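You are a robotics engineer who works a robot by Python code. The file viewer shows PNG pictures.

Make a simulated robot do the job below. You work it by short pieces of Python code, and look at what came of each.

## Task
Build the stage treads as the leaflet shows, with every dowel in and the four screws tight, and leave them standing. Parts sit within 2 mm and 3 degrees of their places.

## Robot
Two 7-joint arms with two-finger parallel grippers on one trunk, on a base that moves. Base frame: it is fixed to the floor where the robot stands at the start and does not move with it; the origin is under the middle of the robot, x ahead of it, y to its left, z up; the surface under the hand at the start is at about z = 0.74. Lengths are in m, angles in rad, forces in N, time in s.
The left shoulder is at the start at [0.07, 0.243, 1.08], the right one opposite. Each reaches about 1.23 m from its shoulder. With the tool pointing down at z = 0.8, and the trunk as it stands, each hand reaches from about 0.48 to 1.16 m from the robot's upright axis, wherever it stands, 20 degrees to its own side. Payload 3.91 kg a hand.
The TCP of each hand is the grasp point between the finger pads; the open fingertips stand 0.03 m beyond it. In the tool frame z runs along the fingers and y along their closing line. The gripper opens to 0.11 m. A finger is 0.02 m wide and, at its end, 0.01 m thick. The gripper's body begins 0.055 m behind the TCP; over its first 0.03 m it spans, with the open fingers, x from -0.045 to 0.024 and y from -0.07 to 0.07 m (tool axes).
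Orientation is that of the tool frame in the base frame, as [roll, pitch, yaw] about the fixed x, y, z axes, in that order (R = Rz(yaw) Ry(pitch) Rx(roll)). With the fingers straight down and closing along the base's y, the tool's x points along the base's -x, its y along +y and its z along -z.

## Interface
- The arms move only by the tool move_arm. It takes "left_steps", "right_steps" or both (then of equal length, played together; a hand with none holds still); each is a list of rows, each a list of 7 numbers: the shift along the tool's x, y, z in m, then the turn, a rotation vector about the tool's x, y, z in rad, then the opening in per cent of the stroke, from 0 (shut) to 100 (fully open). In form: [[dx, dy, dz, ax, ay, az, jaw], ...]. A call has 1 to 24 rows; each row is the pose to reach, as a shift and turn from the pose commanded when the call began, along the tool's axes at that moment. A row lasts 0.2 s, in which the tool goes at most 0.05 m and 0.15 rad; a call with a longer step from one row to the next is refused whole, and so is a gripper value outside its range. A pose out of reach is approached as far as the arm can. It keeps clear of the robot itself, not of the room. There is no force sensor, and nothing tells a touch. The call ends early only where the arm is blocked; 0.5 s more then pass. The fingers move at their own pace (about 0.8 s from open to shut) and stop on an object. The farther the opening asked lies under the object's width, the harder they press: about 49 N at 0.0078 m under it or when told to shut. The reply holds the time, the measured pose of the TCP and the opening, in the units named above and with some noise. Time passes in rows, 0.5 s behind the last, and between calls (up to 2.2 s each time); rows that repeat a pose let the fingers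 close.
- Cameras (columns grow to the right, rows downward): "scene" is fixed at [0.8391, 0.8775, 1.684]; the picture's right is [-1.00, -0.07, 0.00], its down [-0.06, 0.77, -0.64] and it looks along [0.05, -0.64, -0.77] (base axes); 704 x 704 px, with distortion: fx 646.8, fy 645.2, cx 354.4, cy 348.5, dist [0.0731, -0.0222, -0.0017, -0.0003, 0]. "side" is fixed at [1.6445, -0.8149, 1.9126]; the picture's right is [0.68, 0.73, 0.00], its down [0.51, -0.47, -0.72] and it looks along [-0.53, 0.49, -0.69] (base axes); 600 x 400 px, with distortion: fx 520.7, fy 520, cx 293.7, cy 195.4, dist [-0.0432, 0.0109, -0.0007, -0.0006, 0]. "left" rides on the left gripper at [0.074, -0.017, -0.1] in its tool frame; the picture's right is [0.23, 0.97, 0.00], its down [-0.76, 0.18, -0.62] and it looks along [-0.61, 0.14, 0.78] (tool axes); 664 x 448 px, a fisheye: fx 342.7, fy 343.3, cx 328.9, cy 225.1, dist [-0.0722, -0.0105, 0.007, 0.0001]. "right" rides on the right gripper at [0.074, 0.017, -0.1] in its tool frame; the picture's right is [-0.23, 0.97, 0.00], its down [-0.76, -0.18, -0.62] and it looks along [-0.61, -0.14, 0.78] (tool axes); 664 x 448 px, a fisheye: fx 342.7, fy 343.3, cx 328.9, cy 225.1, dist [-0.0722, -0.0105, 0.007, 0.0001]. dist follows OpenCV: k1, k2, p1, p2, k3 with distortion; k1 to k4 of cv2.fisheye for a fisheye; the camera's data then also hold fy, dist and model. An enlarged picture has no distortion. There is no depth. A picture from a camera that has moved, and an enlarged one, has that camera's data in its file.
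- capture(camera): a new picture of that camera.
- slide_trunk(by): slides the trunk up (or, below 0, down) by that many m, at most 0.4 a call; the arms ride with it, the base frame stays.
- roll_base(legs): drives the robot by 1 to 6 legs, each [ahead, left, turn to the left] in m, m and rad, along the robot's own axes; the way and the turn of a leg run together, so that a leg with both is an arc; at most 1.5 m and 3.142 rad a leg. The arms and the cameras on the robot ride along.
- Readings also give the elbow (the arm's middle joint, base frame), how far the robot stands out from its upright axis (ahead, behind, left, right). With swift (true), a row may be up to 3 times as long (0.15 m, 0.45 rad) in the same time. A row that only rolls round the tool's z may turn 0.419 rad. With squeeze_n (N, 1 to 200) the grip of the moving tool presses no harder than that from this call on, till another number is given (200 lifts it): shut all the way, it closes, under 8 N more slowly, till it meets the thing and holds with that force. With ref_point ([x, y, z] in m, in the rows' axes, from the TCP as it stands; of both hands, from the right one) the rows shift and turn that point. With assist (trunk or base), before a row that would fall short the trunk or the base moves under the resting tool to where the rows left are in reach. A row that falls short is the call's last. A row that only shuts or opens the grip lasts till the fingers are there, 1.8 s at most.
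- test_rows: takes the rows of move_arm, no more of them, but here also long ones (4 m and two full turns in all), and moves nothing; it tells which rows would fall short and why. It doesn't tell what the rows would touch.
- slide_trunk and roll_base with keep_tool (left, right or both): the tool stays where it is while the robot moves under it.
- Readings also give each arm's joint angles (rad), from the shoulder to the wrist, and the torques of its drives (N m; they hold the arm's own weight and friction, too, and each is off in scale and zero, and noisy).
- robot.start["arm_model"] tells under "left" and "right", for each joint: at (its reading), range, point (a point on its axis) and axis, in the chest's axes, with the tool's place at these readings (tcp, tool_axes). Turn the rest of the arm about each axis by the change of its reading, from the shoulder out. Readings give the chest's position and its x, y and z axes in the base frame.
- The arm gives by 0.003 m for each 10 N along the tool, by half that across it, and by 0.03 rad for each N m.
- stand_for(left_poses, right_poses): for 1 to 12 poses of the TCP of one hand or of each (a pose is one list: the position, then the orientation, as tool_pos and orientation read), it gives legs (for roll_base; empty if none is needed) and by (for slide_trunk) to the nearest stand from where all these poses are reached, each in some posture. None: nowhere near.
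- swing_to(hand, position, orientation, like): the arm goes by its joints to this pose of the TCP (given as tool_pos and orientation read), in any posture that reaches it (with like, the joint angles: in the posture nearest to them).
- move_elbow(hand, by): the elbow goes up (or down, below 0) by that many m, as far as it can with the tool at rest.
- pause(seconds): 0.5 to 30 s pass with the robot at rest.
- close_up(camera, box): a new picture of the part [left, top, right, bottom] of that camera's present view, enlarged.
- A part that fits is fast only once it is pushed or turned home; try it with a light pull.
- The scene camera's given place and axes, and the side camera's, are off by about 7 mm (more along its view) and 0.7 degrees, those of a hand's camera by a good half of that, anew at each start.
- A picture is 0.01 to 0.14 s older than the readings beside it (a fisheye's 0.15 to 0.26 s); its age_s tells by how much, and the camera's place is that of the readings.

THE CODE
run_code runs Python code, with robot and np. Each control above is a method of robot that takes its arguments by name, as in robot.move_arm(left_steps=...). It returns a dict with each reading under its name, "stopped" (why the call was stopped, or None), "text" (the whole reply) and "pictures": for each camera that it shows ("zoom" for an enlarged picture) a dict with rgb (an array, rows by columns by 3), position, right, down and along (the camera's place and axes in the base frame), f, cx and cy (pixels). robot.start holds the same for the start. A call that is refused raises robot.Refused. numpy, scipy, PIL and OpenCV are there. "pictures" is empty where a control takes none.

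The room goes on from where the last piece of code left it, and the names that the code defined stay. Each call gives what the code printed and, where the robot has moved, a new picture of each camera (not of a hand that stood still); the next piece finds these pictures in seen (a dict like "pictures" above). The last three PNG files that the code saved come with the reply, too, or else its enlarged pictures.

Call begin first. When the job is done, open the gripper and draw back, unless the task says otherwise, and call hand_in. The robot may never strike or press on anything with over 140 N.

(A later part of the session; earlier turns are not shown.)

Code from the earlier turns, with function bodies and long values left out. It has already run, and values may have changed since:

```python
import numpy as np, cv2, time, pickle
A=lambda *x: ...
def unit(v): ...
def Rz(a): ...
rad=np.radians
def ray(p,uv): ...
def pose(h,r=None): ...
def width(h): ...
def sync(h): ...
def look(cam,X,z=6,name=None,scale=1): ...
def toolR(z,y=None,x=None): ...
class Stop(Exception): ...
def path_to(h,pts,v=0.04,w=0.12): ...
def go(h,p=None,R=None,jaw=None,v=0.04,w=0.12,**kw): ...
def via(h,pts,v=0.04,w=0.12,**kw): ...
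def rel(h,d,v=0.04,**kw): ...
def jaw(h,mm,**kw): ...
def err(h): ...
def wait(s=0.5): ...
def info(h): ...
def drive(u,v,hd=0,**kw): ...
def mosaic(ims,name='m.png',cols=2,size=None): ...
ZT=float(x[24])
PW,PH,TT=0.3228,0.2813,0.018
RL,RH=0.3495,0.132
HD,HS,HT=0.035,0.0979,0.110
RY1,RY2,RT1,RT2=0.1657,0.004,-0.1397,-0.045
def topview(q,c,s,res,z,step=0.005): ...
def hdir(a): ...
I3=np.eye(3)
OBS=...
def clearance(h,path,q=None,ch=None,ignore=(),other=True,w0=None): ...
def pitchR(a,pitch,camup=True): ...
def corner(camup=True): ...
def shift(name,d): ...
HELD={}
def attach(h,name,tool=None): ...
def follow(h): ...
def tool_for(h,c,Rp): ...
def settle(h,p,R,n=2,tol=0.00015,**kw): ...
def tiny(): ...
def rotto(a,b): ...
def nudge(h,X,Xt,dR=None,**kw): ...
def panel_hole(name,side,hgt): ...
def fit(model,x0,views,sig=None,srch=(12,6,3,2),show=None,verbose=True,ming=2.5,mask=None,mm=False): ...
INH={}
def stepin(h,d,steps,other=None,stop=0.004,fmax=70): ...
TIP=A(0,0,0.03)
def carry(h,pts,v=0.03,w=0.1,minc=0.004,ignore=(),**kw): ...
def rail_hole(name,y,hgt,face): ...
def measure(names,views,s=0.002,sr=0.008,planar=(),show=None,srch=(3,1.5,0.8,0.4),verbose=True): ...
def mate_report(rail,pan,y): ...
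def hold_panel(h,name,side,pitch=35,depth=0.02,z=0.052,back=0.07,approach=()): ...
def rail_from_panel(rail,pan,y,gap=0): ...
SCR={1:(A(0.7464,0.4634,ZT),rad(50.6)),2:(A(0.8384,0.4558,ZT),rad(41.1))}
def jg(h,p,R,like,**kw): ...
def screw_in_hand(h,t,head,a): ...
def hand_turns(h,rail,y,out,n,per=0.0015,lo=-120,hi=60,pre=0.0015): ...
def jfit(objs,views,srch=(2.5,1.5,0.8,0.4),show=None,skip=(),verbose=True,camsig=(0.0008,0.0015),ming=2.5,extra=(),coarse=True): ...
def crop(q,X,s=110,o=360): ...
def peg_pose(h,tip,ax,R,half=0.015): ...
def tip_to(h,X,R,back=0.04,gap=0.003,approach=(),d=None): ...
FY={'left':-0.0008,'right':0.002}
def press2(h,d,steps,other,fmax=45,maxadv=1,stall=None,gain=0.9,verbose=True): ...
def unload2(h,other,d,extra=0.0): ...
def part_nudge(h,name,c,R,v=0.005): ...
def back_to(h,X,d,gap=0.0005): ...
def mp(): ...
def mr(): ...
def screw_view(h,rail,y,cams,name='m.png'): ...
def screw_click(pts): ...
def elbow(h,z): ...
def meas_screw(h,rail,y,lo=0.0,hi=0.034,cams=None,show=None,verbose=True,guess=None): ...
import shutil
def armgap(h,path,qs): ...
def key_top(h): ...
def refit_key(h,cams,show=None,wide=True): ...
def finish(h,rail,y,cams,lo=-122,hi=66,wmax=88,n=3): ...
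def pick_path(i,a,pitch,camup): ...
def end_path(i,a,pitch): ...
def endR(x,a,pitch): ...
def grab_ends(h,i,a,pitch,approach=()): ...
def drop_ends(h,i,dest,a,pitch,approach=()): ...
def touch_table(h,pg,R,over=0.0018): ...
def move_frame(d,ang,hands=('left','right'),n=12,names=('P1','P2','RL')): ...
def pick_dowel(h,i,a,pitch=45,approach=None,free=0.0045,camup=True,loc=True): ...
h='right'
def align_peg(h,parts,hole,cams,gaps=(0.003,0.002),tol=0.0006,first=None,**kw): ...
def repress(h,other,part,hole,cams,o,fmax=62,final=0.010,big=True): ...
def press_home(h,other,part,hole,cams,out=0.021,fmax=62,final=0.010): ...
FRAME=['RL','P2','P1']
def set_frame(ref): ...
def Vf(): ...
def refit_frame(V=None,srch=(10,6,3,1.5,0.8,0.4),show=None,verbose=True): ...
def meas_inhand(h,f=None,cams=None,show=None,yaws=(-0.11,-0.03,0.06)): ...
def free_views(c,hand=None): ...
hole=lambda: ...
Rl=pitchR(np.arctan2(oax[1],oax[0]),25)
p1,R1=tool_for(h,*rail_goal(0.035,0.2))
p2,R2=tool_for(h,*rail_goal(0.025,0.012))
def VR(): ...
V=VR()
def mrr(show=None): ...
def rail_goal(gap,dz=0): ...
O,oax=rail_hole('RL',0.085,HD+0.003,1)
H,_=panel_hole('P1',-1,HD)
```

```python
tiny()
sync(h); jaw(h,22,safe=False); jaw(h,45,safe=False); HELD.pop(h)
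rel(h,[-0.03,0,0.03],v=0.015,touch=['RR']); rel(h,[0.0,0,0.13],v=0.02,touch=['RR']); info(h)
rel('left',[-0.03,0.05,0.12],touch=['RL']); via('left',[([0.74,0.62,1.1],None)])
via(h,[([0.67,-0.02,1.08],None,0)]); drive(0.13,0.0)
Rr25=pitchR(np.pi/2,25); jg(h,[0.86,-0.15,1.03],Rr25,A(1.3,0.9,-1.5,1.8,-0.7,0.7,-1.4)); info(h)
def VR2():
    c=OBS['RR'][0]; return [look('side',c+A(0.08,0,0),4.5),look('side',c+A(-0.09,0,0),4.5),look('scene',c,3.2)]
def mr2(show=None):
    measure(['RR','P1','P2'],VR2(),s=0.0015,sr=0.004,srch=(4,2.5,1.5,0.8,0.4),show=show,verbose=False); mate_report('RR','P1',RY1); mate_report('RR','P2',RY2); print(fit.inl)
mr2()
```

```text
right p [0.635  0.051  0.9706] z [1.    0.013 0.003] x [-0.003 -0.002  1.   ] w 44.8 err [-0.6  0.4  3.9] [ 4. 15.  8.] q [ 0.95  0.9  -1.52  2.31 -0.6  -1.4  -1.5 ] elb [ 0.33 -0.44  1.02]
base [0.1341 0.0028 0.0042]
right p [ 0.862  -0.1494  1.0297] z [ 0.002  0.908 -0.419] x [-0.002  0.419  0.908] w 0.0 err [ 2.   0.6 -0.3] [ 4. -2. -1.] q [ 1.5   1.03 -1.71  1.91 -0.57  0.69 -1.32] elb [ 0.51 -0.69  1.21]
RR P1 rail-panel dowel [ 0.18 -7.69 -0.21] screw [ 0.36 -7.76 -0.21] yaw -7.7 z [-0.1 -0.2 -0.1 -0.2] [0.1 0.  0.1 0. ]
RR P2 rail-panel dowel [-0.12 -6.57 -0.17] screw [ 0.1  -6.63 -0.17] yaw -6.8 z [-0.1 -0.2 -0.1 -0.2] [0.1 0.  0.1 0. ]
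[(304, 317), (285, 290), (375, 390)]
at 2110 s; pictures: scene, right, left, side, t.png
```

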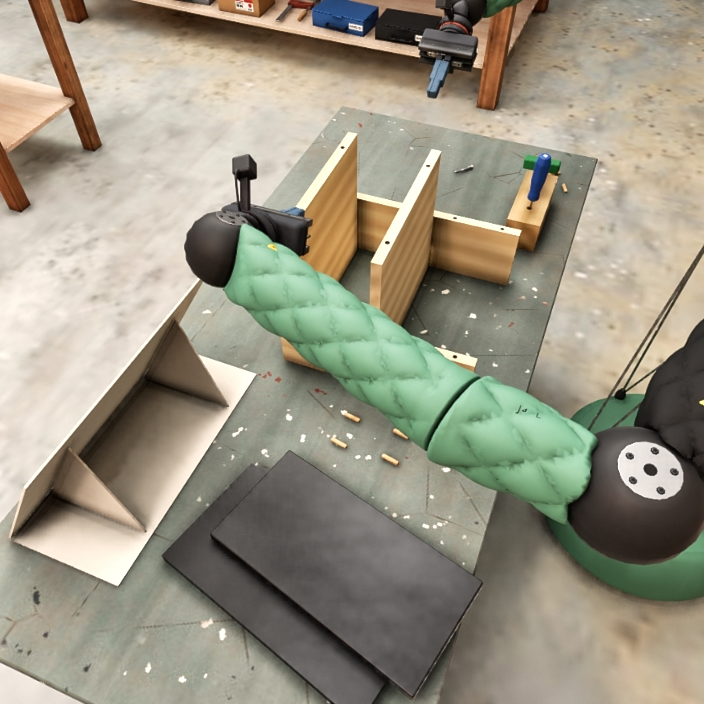

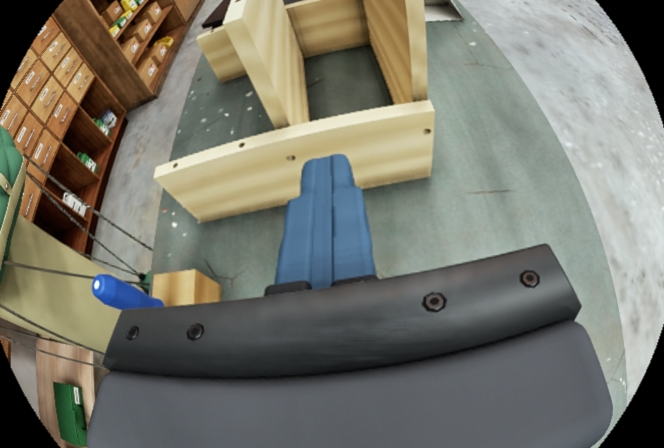

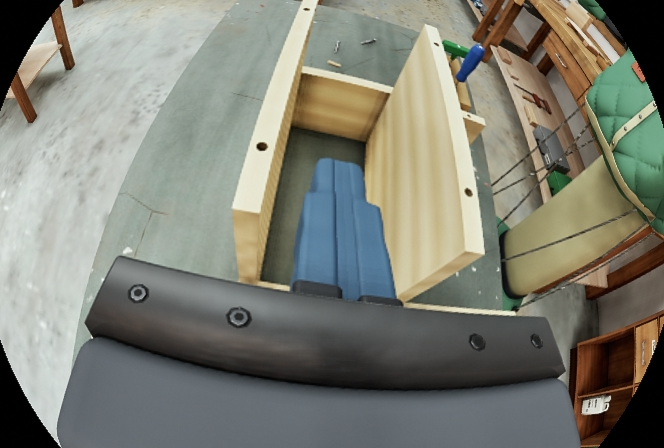

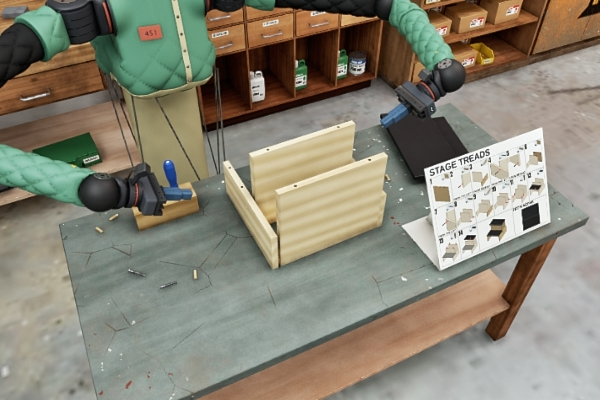

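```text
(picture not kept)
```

```python
tiny()
O,oax=rail_hole('RL',0.087,HD+0.005,1); tip_to('left',O,pitchR(np.arctan2(oax[1],oax[0]),25),gap=0.003,approach=[([0.87,0.52,1.02],None)]); back_to('left',O,oax,0.0002)
X,d=rail_hole('RR',0.087,HD+0.005,1); d=-oax*A(1,1,0); tip_to(h,X,pitchR(np.arctan2(d[1],d[0]),25),gap=0.003); info(h)
press2(h,d,[0.003]*16,'left',fmax=58)
oa=press2.log[-1][2]
for k in('RL','P1','P2'): shift(k,d*oa)
OBS['RR']=rail_goal(0.001)+(OBS['RR'][2],); mr2()
```

```text
right p [0.8771 0.0084 0.784 ] z [-0.008  0.908 -0.419] x [-0.011  0.419  0.908] w 0.0 err [-2.1 -1.9  1.2] [-3. -6. -6.] q [ 1.16  0.68 -1.71  1.64 -0.61  0.49 -1.55] elb [ 0.61 -0.55  1.06]
3:3.3/-0.4(4,1N) 6:3.8/-0.7(8,1N) 9:5.5/-0.8(14,1N) 12:6.0/-0.5(18,3N) 15:7.5/0.7(21,7N) 18:11.8/4.0(21,11N) 21:12.3/3.9(27,19N) 24:14.0/3.9(33,25N) 27:13.9/3.9(40,32N) 30:14.2/3.8(47,39N) 33:14.4/1.6(54,45N) 36:14.3/1.6(62,50N) lateral [-0.5 -0.   1. ]
RR P1 rail-panel dowel [-0.22  0.07 -0.14] screw [ 0.05  0.   -0.14] yaw 0.0 z [-0.1 -0.1 -0.1 -0.1] [ 0.1  0.  -0.3 -0.4]
RR P2 rail-panel dowel [-0.18 -0.07 -0.18] screw [ 0.03 -0.07 -0.18] yaw -0.8 z [-0.1 -0.1 -0.1 -0.1] [0.1 0.1 0.1 0. ]
[(258, 274), (292, 297), (426, 428)]
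at 2126 s; pictures: scene, right, left, side, t.png
```

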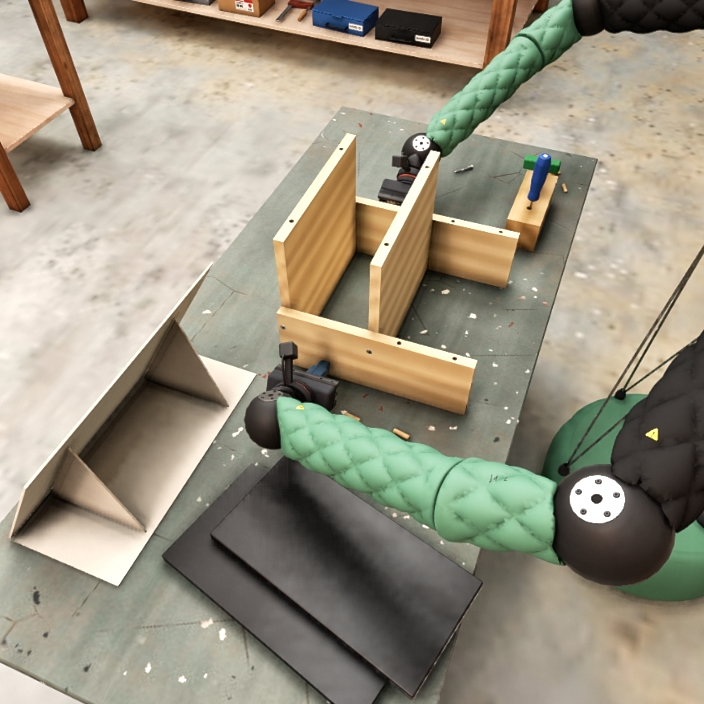

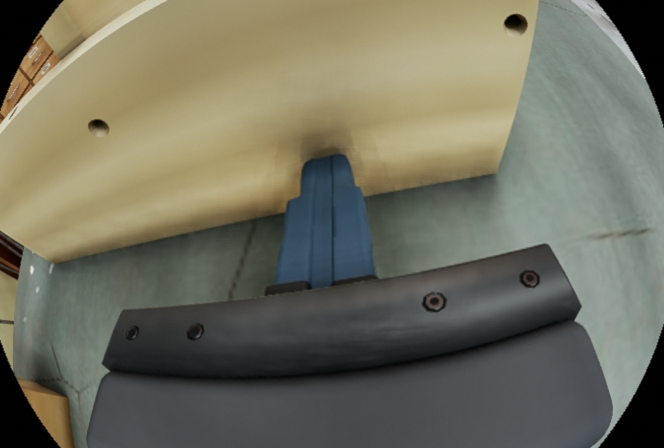

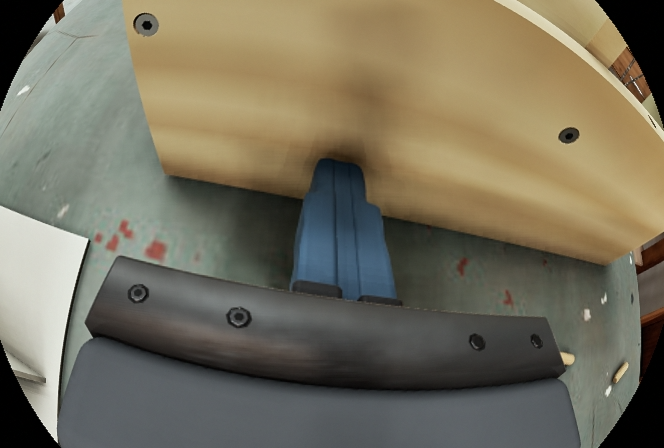

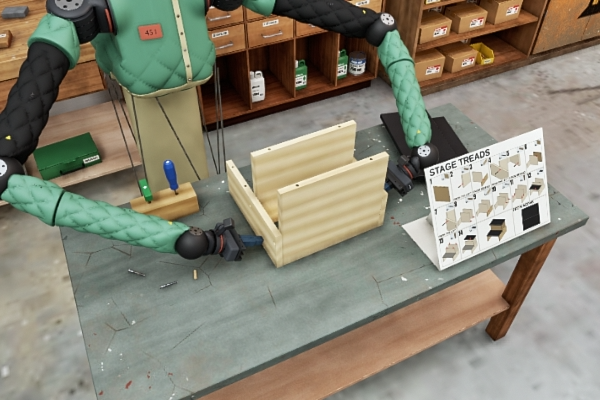

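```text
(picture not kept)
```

```python
tiny()
unload2(h,'left',d,extra=0.002); rel(h,-d*0.04+A(0,0,0.03),touch=['RR']); rel('left',d*0.04+A(0,0,0.04),touch=['RL'])
FRAME.append('RR'); set_frame('RR'); refit_frame()
via('left',[([0.80,0.50,0.93],pitchR(-np.pi/2,20),36)]); hold_panel('left','P2',1,pitch=20,z=0.17); refit_frame()
src='''
def pick_screw(h,k,approach=()):
    hd,a=SCR[k]; R=pitchR(a,55); c=hd+hdir(a)*0.012; pg=A(c[0],c[1],ZT)-R@corner()-R[:,1]*FY[h]*0.6
    via(h,list(approach)+[(pg+A(0,0,0.05),R,20/1.1),(pg+A(0,0,0.012),R)]); touch_table(h,pg,R); rel(h,[0,0,0.0012],safe=False)
    jaw(h,0,squeeze_n=200,safe=False); t=pose(h); w=width(h); rel(h,[0,0,0.03],v=0.015,safe=False); print('grip %.1f %.1f'%(w*1000,width(h)*1000)); screw_in_hand(h,t,hd,a)
'''
exec(src); open('/workdir/runs/start0/lib3.py','a').write(src)
via(h,[([0.93,-0.15,0.93],pitchR(rad(87),45))])
mosaic([topview(look(c_,[0.887,-0.24,ZT],6),(0.887,-0.24),0.08,0.0002,ZT+0.004) for c_ in('scene','side')],'a.png',2)
pick_screw(h,4,approach=[([0.89,-0.27,0.9],pitchR(rad(87),55))])
O,ax=rail_hole('RR',RY1,HS,1); p,R=peg_pose(h,O-ax*0.012,ax,pitchR(np.pi/2,53),half=0.025)
via(h,[(p-ax*0.06+A(0,0,0.01),R),(p,R)]); sync(h); settle(h,p,R,1); info(h)
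tip,sa,O,ax=screw_view(h,'RR',RY1,['right','side','scene'])
```

```text
frame moved [-0.6 -0.1] 0.3 u_mid,v_L [0.7892 0.4121] yaw 14.3 [(679, 752), (688, 707)]
left p [0.7895 0.3754 0.9067] z [ 0.017 -0.94  -0.342] x [ 0.004 -0.342  0.94 ] w 18.0 err [0. 0. 0.] [0. 0. 0.] q [ 0.88  1.29 -1.24  1.81 -0.5   0.98 -1.69] elb [0.34 0.76 1.13]
frame moved [-0.1  0. ] 0.5 u_mid,v_L [0.789  0.4121] yaw 14.8 [(569, 636), (684, 701)]
touch dz 0.4 lag 2.1 F 8 grip 5.6 5.6
right p [ 0.9583 -0.0075  0.8642] z [-0.007  0.603 -0.798] x [-0.009  0.798  0.603] w 5.6 err [ 1.4 -0.5  1.1] [-5.  0. -3.] q [ 1.56  0.57 -1.96  1.58 -1.05  0.67 -0.9 ] elb [ 0.68 -0.5   1.21]
tip-hole [ -2.33 -10.99  -0.07] axis err [-3. -0. -0.] [(123, 145), (121, 125), (18, 19), (280, 301)]
at 2149 s; pictures: scene, right, left, side, t.png, a.png, m.png
```

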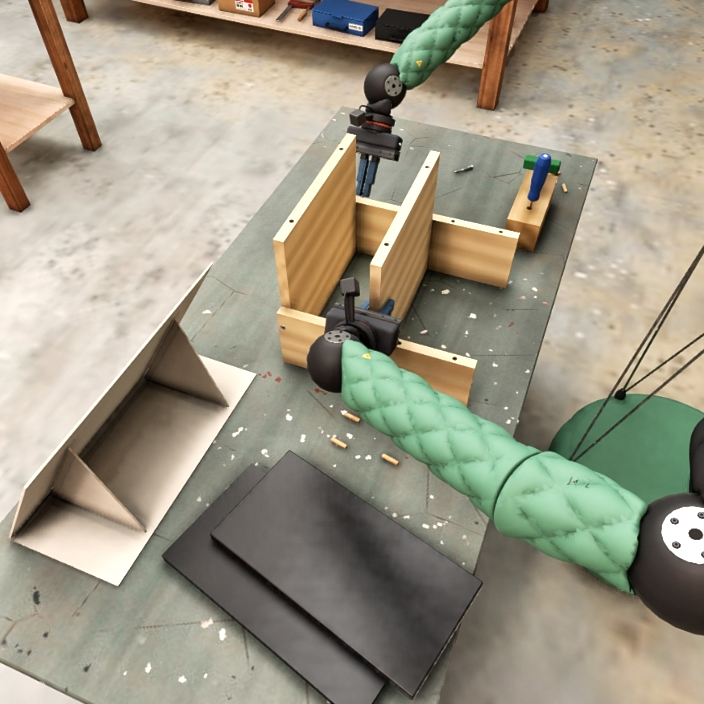

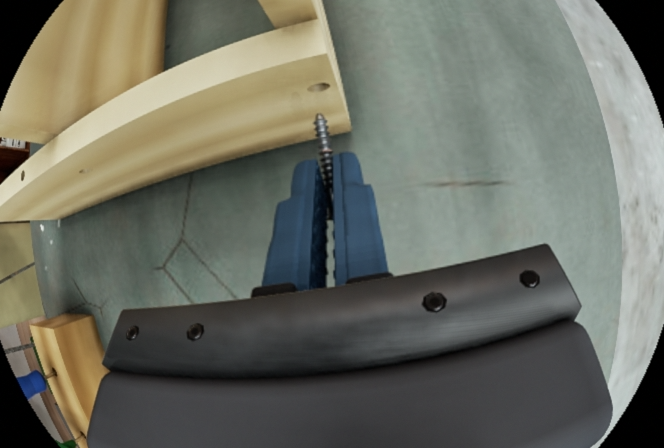

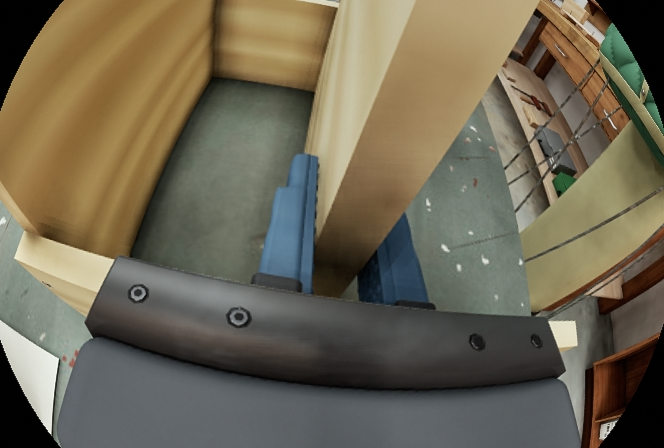

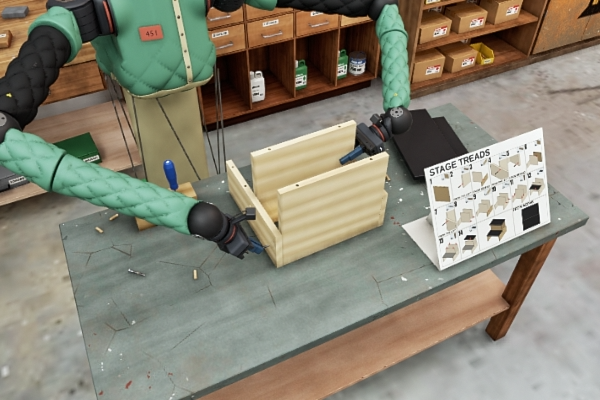

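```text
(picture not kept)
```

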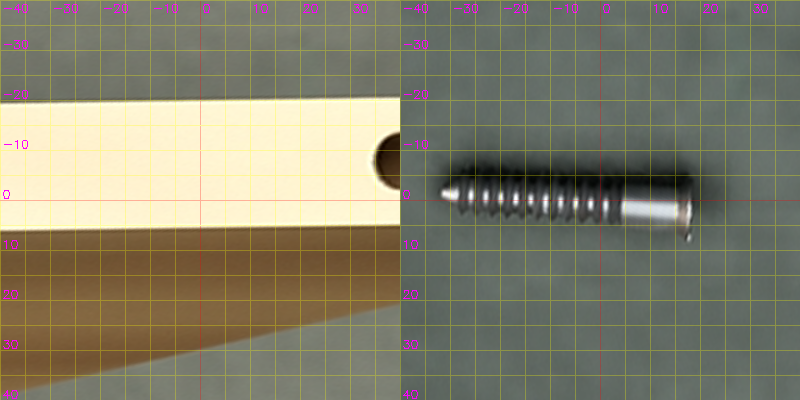

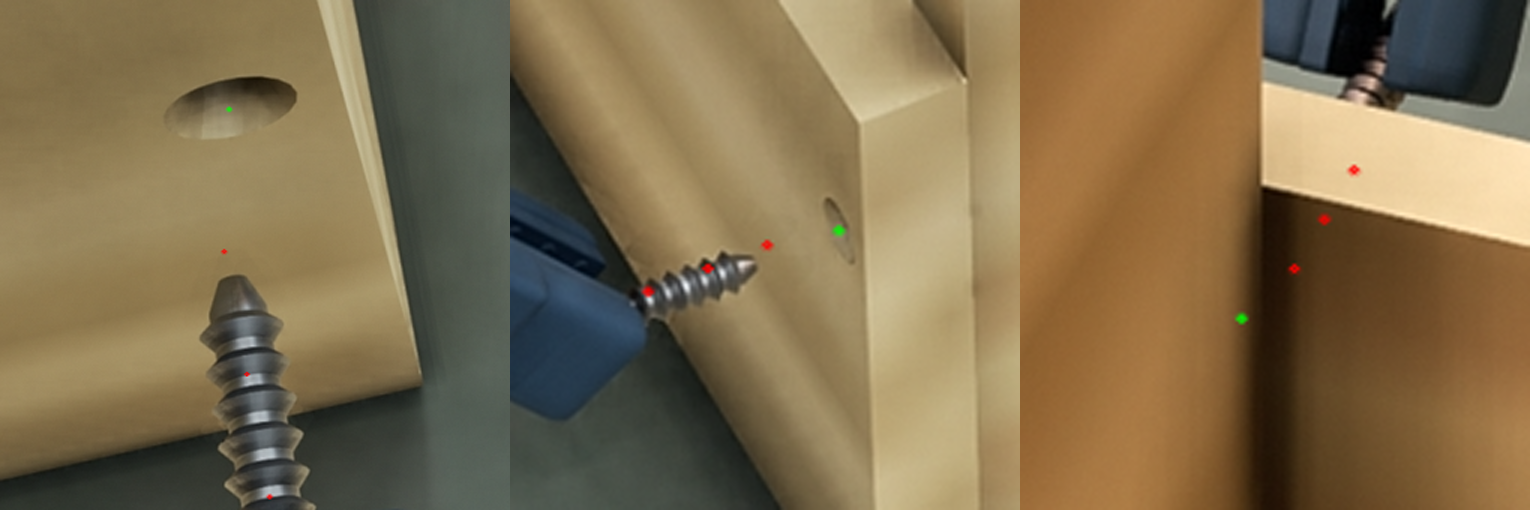

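```python
tiny()
src='''
def screw_fix(h,tips,backs):
    X,res=screw_click(tips); ns=[]
    for k in tips:
        f=lambda x,y:ray(screw_view.V[k],((x-510*k+0.5)/screw_view.org[k][2]-0.5+screw_view.org[k][0],(y+0.5)/screw_view.org[k][2]-0.5+screw_view.org[k][1])); ns.append(unit(np.cross(f(*tips[k]),f(*backs[k]))))
    t,R=jfit.tool[h]; a=unit(np.cross(*ns[:2])); a*=np.sign(a@(R@INH[h][1])); old=INH[h]; INH[h]=(R.T@(X-a*0.025-t),R.T@a); print('res',res*1000,'axis',old[1].round(3),INH[h][1].round(3),'c',(old[0]*1000).round(1),(INH[h][0]*1000).round(1)); return X,a
'''
exec(src); open('/workdir/runs/start0/lib3.py','a').write(src)
X,sa=screw_fix(h,{0:(233,276),1:(757,265)},{0:(269,490),1:(655,298)})
nudge(h,X,O-ax*0.005,rotto(sa,ax),v=0.005); tip,sa,O,ax=screw_view(h,'RR',RY1,['right','side'])
```

```text
res [0.4388 0.4388] axis [0.795 0.    0.607] [0.743 0.007 0.669] c [ 4.8  0.  36.1] [ 2.8 -0.2 36.6]
tip-hole [ 2.54 -7.79  2.95] axis err [-2. -0.  3.] [(107, 130), (117, 119), (264, 282)]
at 2150 s; pictures: scene, right, side, t.png, m.png
```

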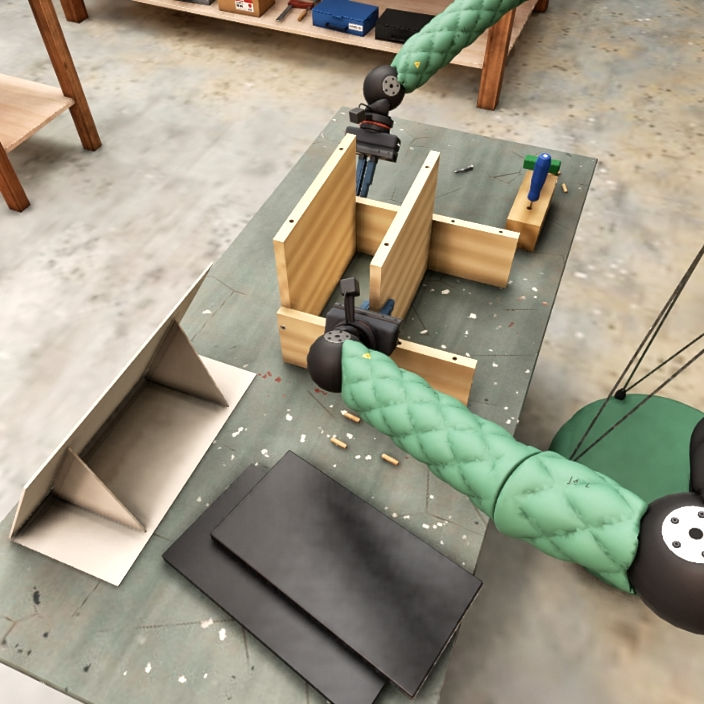

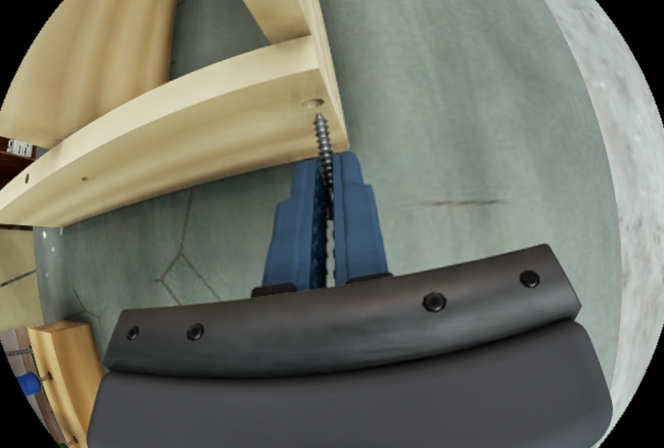

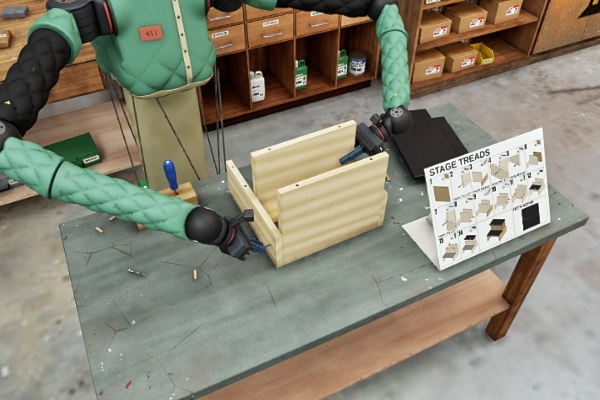

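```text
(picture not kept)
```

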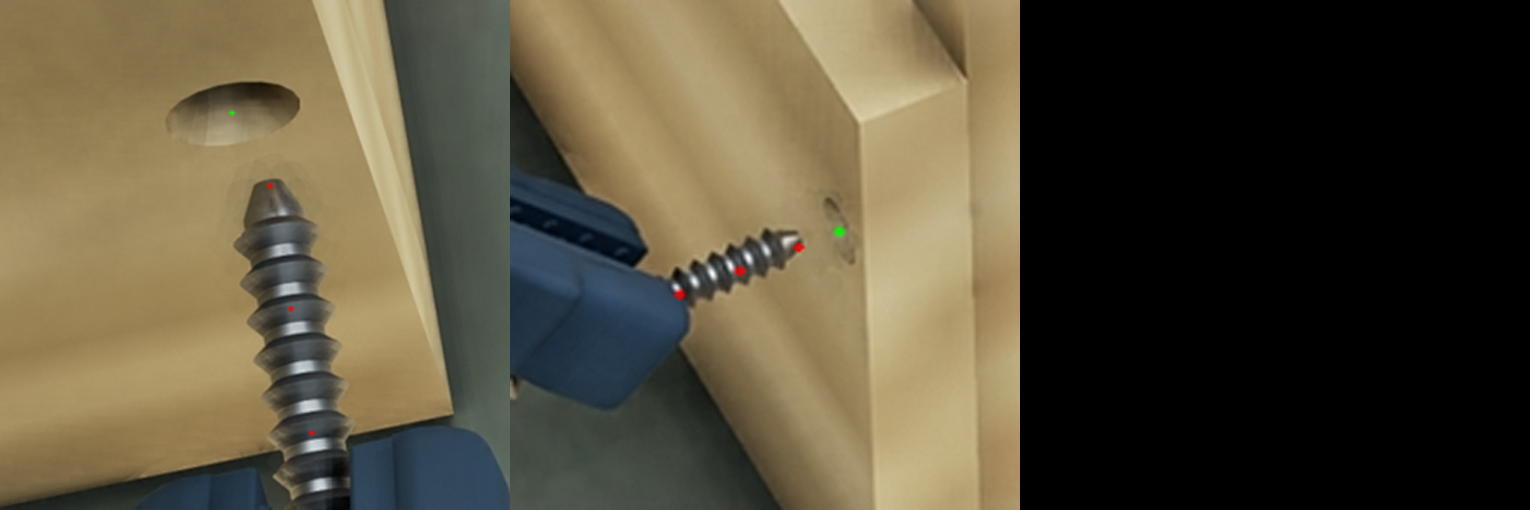

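```python
tiny()
X,res=screw_click({0:(269,181),1:(801,238)}); print((X-tip)*1000,res*1000); t,R=jfit.tool[h]; INH[h]=(INH[h][0]+0.5*R.T@(X-tip),INH[h][1]); tip=(X+tip)/2
for gap in(0.004,0.003,0.002):
    nudge(h,tip,O-ax*gap,rotto(sa,ax),v=0.005); tip,sa,O,ax=screw_view(h,'RR',RY1,['right','side'],'a.png'); dd=tip-O
    if np.linalg.norm(dd-ax*(dd@ax))<0.0008: break
nudge(h,tip,O-ax*0.001,v=0.005); adv,lag=stepin(h,ax,[0.003]*5+[0.002]*7,'left',stop=0.005,fmax=11)
tip,sa,O,ax=screw_view(h,'RR',RY1,['right','side'])
```

```text
[0.1485 0.0414 1.8315] [0.4132 0.4132]
tip-hole [ 1.28 -2.93  0.67] axis err [-3. -0.  3.] [(108, 117), (115, 116), (251, 268)]
tip-hole [ 1.09 -3.89  1.77] axis err [5. 0. 3.] [(104, 108), (114, 116), (215, 255)]
tip-hole [-0.23 -2.14 -1.5 ] axis err [ 6.  0. -5.] [(106, 116), (116, 118), (242, 264)]
cmd:adv 3.0:3.3/0.0(3N) 6.0:7.4/0.0(4N) 9.0:8.3/0.0(5N) 12.0:8.0/0.0(11N) 15.0:17.0/0.0(5N) 17.0:18.0/0.0(3N) 19.0:18.3/0.0(6N) 21.0:20.2/0.0(7N) 23.0:20.8/0.0(9N) 25.0:23.4/0.0(11N) lateral [-0.2 -0.   0.9]
tip-hole [-0.45 20.69 -1.63] axis err [ -3.  -0. -10.] [(47, 53), (98, 99), (191, 193)]
at 2157 s; pictures: scene, right, side, t.png, a.png, m.png
```

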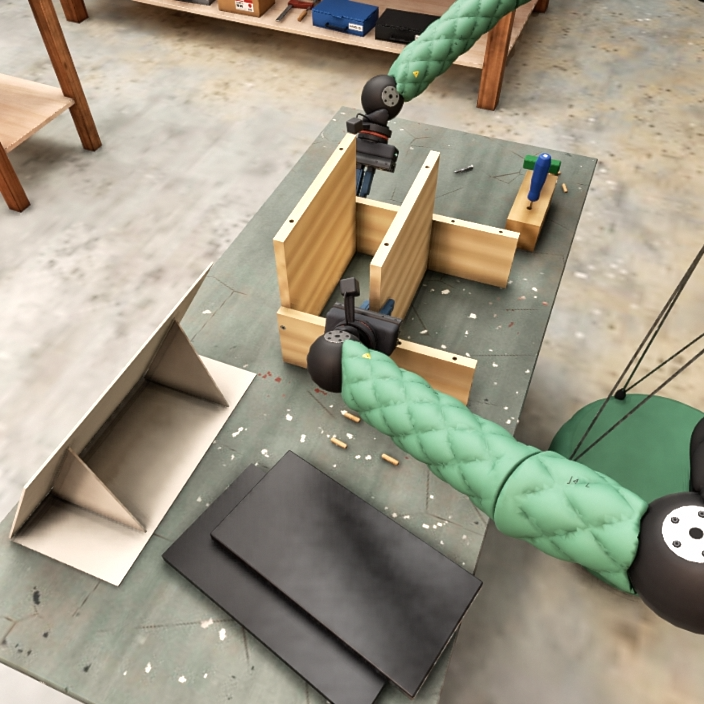

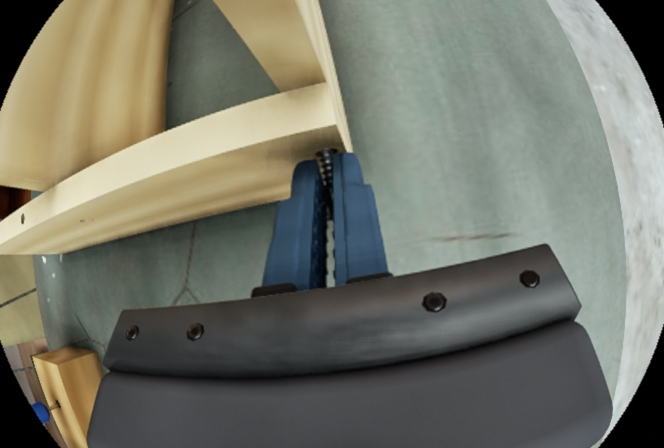

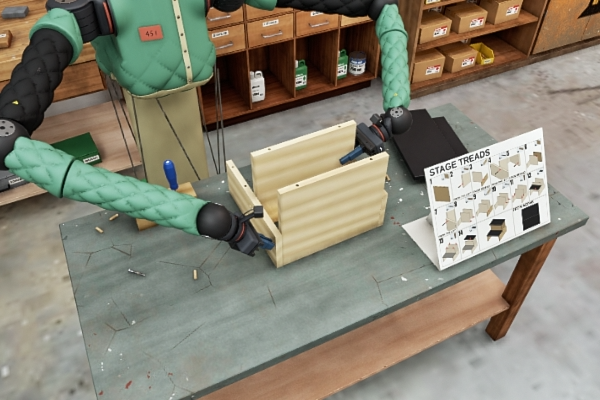

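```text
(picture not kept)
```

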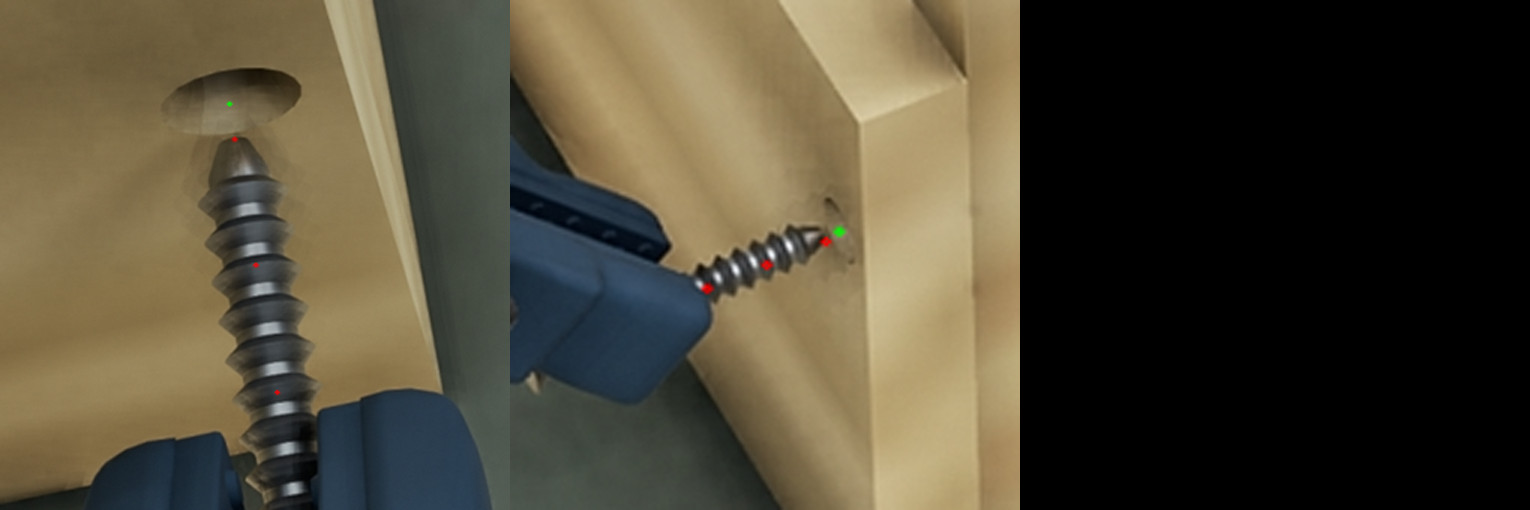

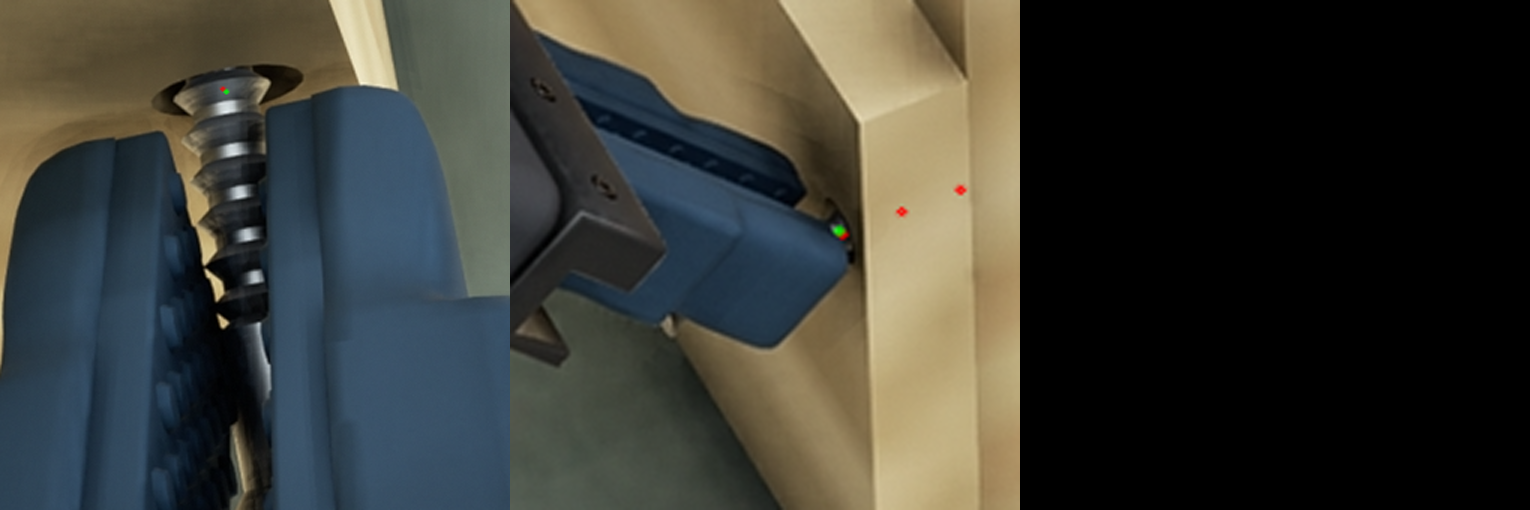

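```python
tiny()
src='''
def start_thread(h,rail,y,cams,lo,hi,n=2,elb=1.02):
    O,ax=rail_hole(rail,y,HS,1); rel(h,-ax*0.003,safe=False); jaw(h,20,safe=False); rel(h,-ax*0.02+A(0,0,0.03),v=0.012,safe=False); rel(h,-ax*0.03,safe=False)
    Rh=toolR(ax,x=[0,0,1]); ph=O-ax*0.047-Rh@TIP
    via(h,[(ph-ax*0.02+A(0,0,0.03),Rh)]); elbow(h,elb); go(h,ph,Rh); settle(h,ph,Rh,1)
    w,qs=clearance(h,[(ph+ax*0.022,Rh@Rz(rad(a)),18) for a in list(np.linspace(0,lo,4))+list(np.linspace(lo,hi,9))]); print({k:v for k,v in w.items() if v[0]<0.025},qs[3].round(2),qs[-1].round(2))
    if any(v[0]<0.008 for v in w.values()): raise Stop('tight')
    out,O,ax=meas_screw(h,rail,y,0.026,0.036,cams=cams); shutil.copy('m.png','a.png')
    hand_turns(h,rail,y,min(out,0.030),n,lo=lo,hi=hi); settle(h,ph,Rh,1)
    out,O,ax=meas_screw(h,rail,y,0.024,0.034,cams=cams); return out,meas_screw.hex
'''
exec(src); open('/workdir/runs/start0/lib3.py','a').write(src)
S1=start_thread(h,'RR',RY1,['right','side'],-55,118); print(S1)
```

```text
right p [ 0.9591 -0.0409  0.8683] z [-0.014  1.    -0.001] x [-0.002  0.001  1.   ] w 20.7 err [0. 0. 0.] [0. 0. 0.] q [ 1.07  0.68 -1.48  1.44 -0.1   0.82 -1.96] elb [ 0.59 -0.55  1.02]
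{('hand', 'table'): (0.0201, 12)} [ 0.9   0.59 -1.25  1.4  -0.36  0.83 -2.77] [ 1.32  0.58 -1.95  1.4   0.42  0.84 -0.27]
inl [(31, 51), (126, 127), (228, 230)] | d [0.0, 0.0, 0.0, 0.0, 0.0, 0.0] [-0.3, -1.7, 0.8, -0.8, -0.6, 0.2] | sd [0.15, 0.11, 0.01] [0.17, 0.29, 0.12]
out 33.20 off 0.0 score 14 hex 0 (20) [(31, 51), (126, 127), (228, 230)]
['w8.6 t0.05', 'w8.8 t0.16']
inl [(31, 47), (124, 127), (222, 226)] | d [0.0, 0.0, 0.0, 0.0, 0.0, 0.3] [-0.0, -0.4, -0.7, -0.7, -0.4, -0.8] | sd [0.15, 0.11, 0.01] [0.17, 0.29, 0.13]
out 29.10 off 0.0 score 17 hex 10 (20) [(31, 47), (124, 127), (222, 226)]
(np.float64(0.02910000000000003), np.float64(10.0))
at 2185 s; pictures: scene, right, side, t.png, a.png, m.png
```

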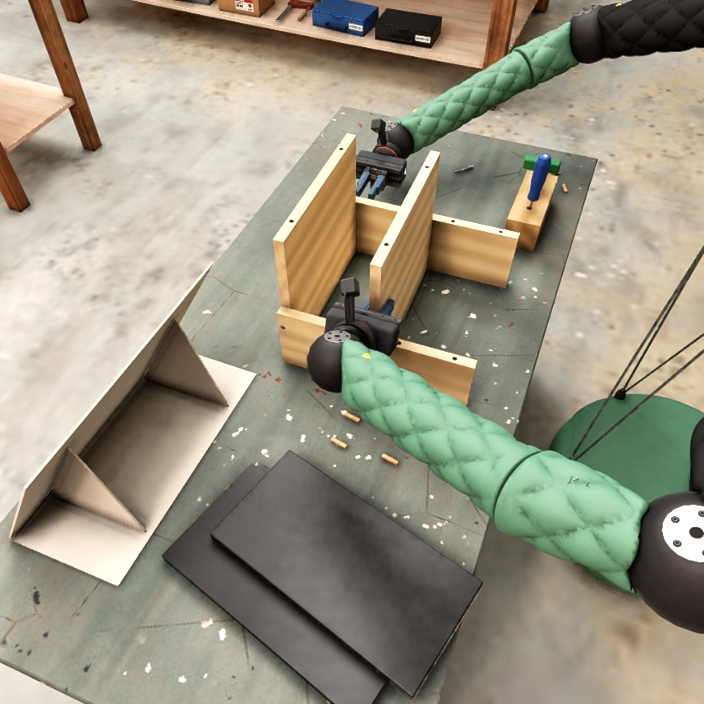

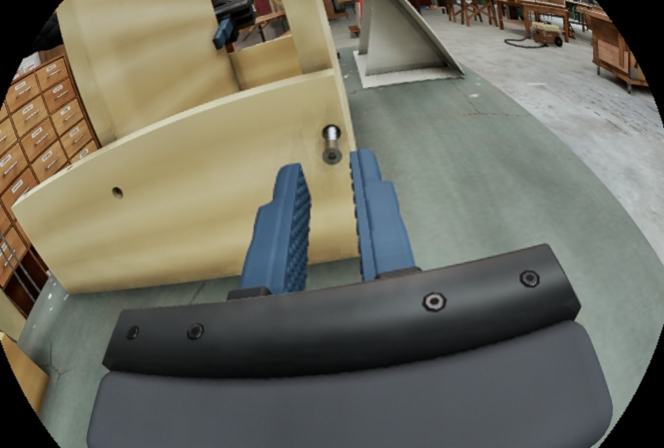

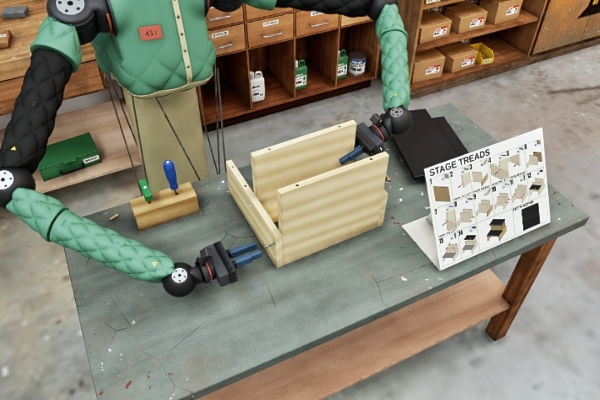

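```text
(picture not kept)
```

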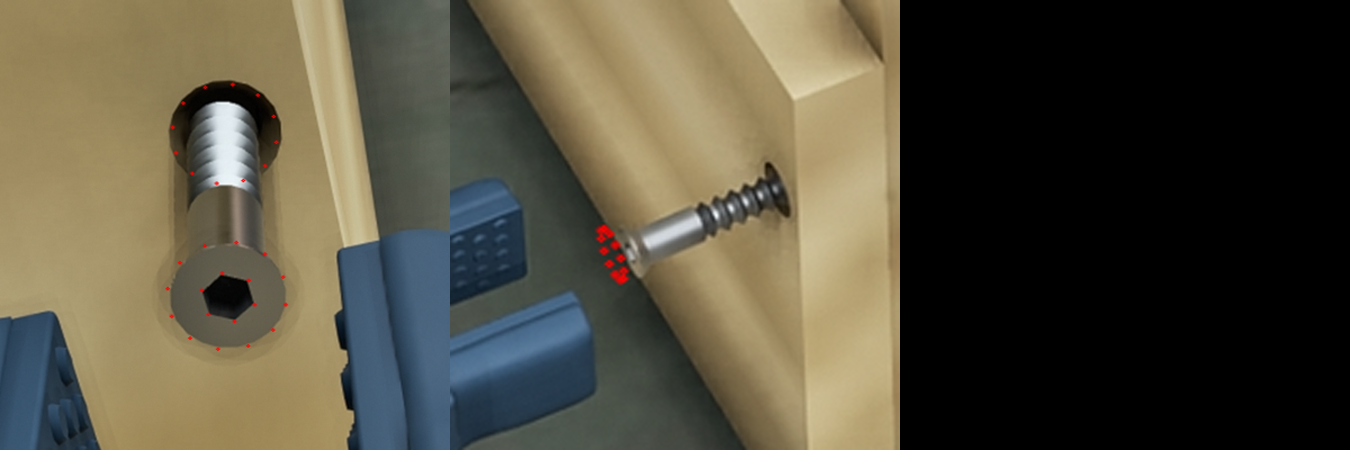

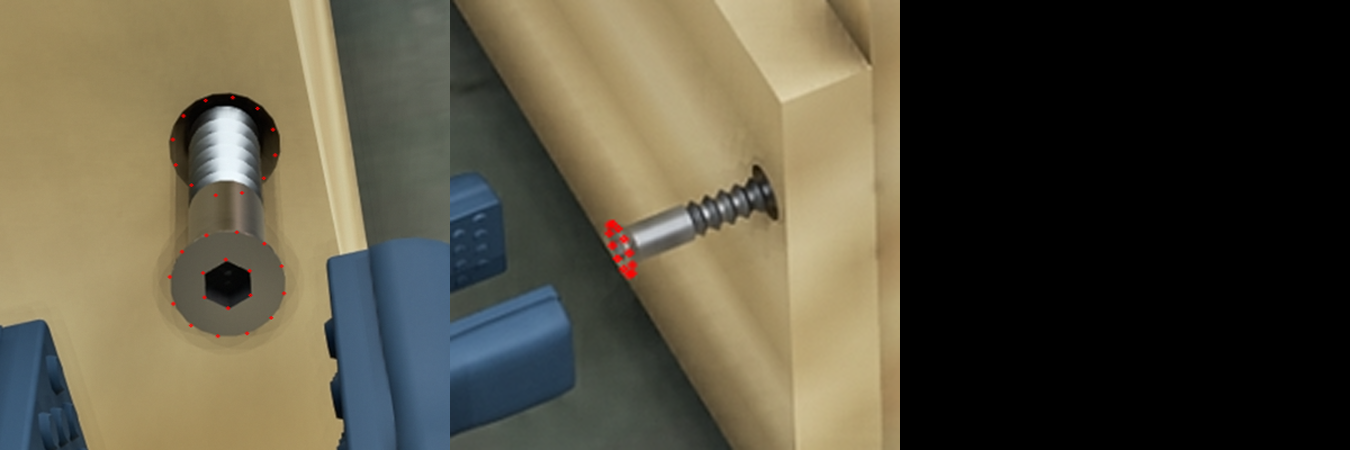

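```python
tiny()
O,ax=rail_hole('RR',RY1,HS,1); OBS['scr1']=(O-ax*0.015,I3,(0.011,0.03,0.011))
hd,a=SCR[3]; R=pitchR(a,55)
via(h,[([0.92,-0.15,0.92],pitchR(np.pi/2,30))]); 
path=path_to(h,[([0.84,-0.26,0.92],pitchR(rad(70),55)),(hd+A(0,0,0.1),R),(hd+A(0,0,0.04),R)]); w,qs=clearance(h,path); print({k:v for k,v in w.items() if v[0]<0.04},np.array(qs)[::3].round(2))
pick_screw(h,3,approach=[([0.84,-0.26,0.92],pitchR(rad(70),55))]); info(h)
O,ax=rail_hole('RR',RY2,HS,1); p,R=peg_pose(h,O-ax*0.012,ax,pitchR(np.pi/2,53),half=0.025)
via(h,[([0.81,-0.24,0.88],pitchR(rad(70),55)),(p-ax*0.06+A(0,0,0.01),R),(p,R)]); sync(h); settle(h,p,R,1); info(h)
tip,sa,O,ax=screw_view(h,'RR',RY2,['right','side'])
```

```text
{('finger', 'table'): (0.0097, 10)} [[ 1.6   0.93 -2.    1.77 -0.57  0.61 -1.38]
 [ 1.96  0.96 -2.41  1.95 -0.89  0.43 -0.91]
 [ 1.99  1.05 -2.51  2.07 -1.59  0.36 -0.1 ]
 [ 1.79  1.13 -2.43  2.09 -2.19  0.38  0.52]]
touch dz 1.3 lag 3.3 F 8 grip 5.3 5.3
right p [ 0.7906 -0.3179  0.7977] z [ 0.411  0.401 -0.818] x [0.584 0.573 0.575] w 5.3 err [-1.4 -1.1  0.4] [ 0. -1.  1.] q [ 1.54  1.2  -2.12  2.08 -2.14  0.48  0.38] elb [ 0.43 -0.73  1.21]
right p [ 0.7969 -0.0082  0.8626] z [-0.011  0.598 -0.801] x [-0.016  0.801  0.598] w 5.3 err [ 1.2 -1.6 -0.8] [-4. -1.  5.] q [ 1.53  0.71 -1.95  1.98 -1.49  0.61 -0.46] elb [ 0.64 -0.56  1.2 ]
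tip-hole [  0.77 -13.17  -2.09] axis err [-5. -0.  4.] [(58, 68), (123, 125), (337, 343)]
at 2202 s; pictures: scene, right, side, t.png, m.png
```

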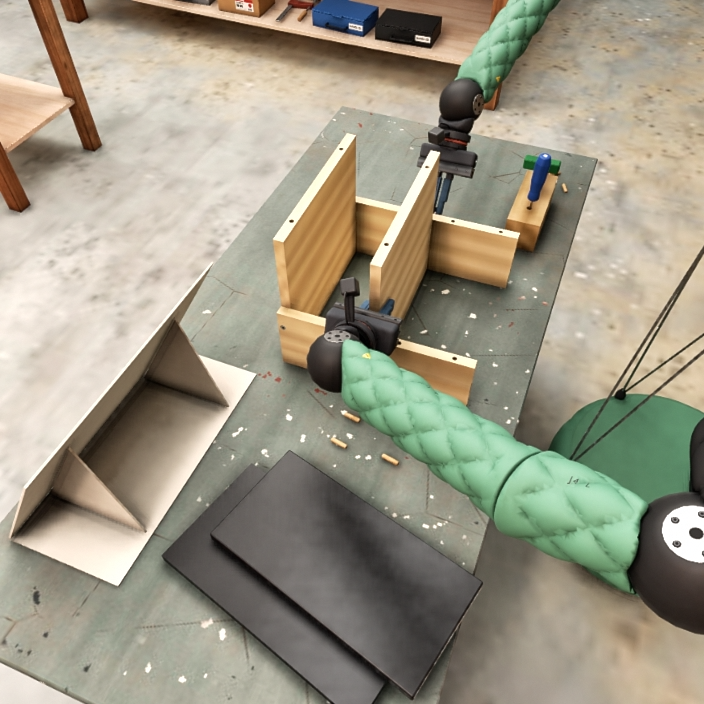

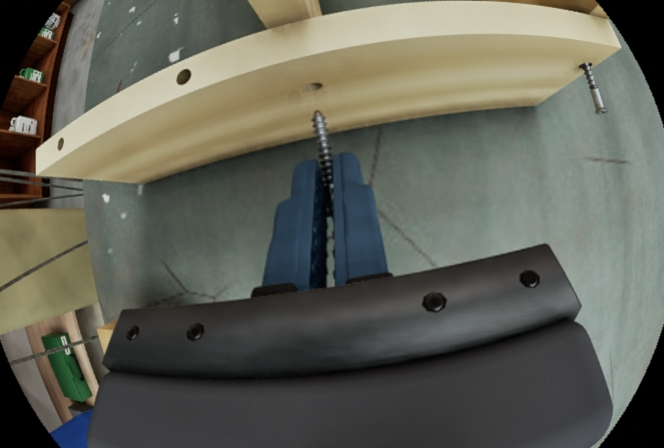

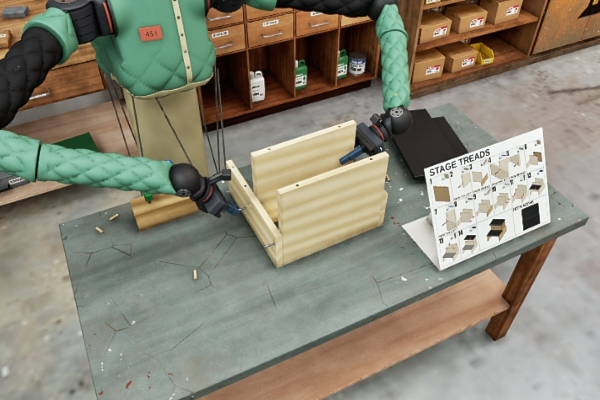

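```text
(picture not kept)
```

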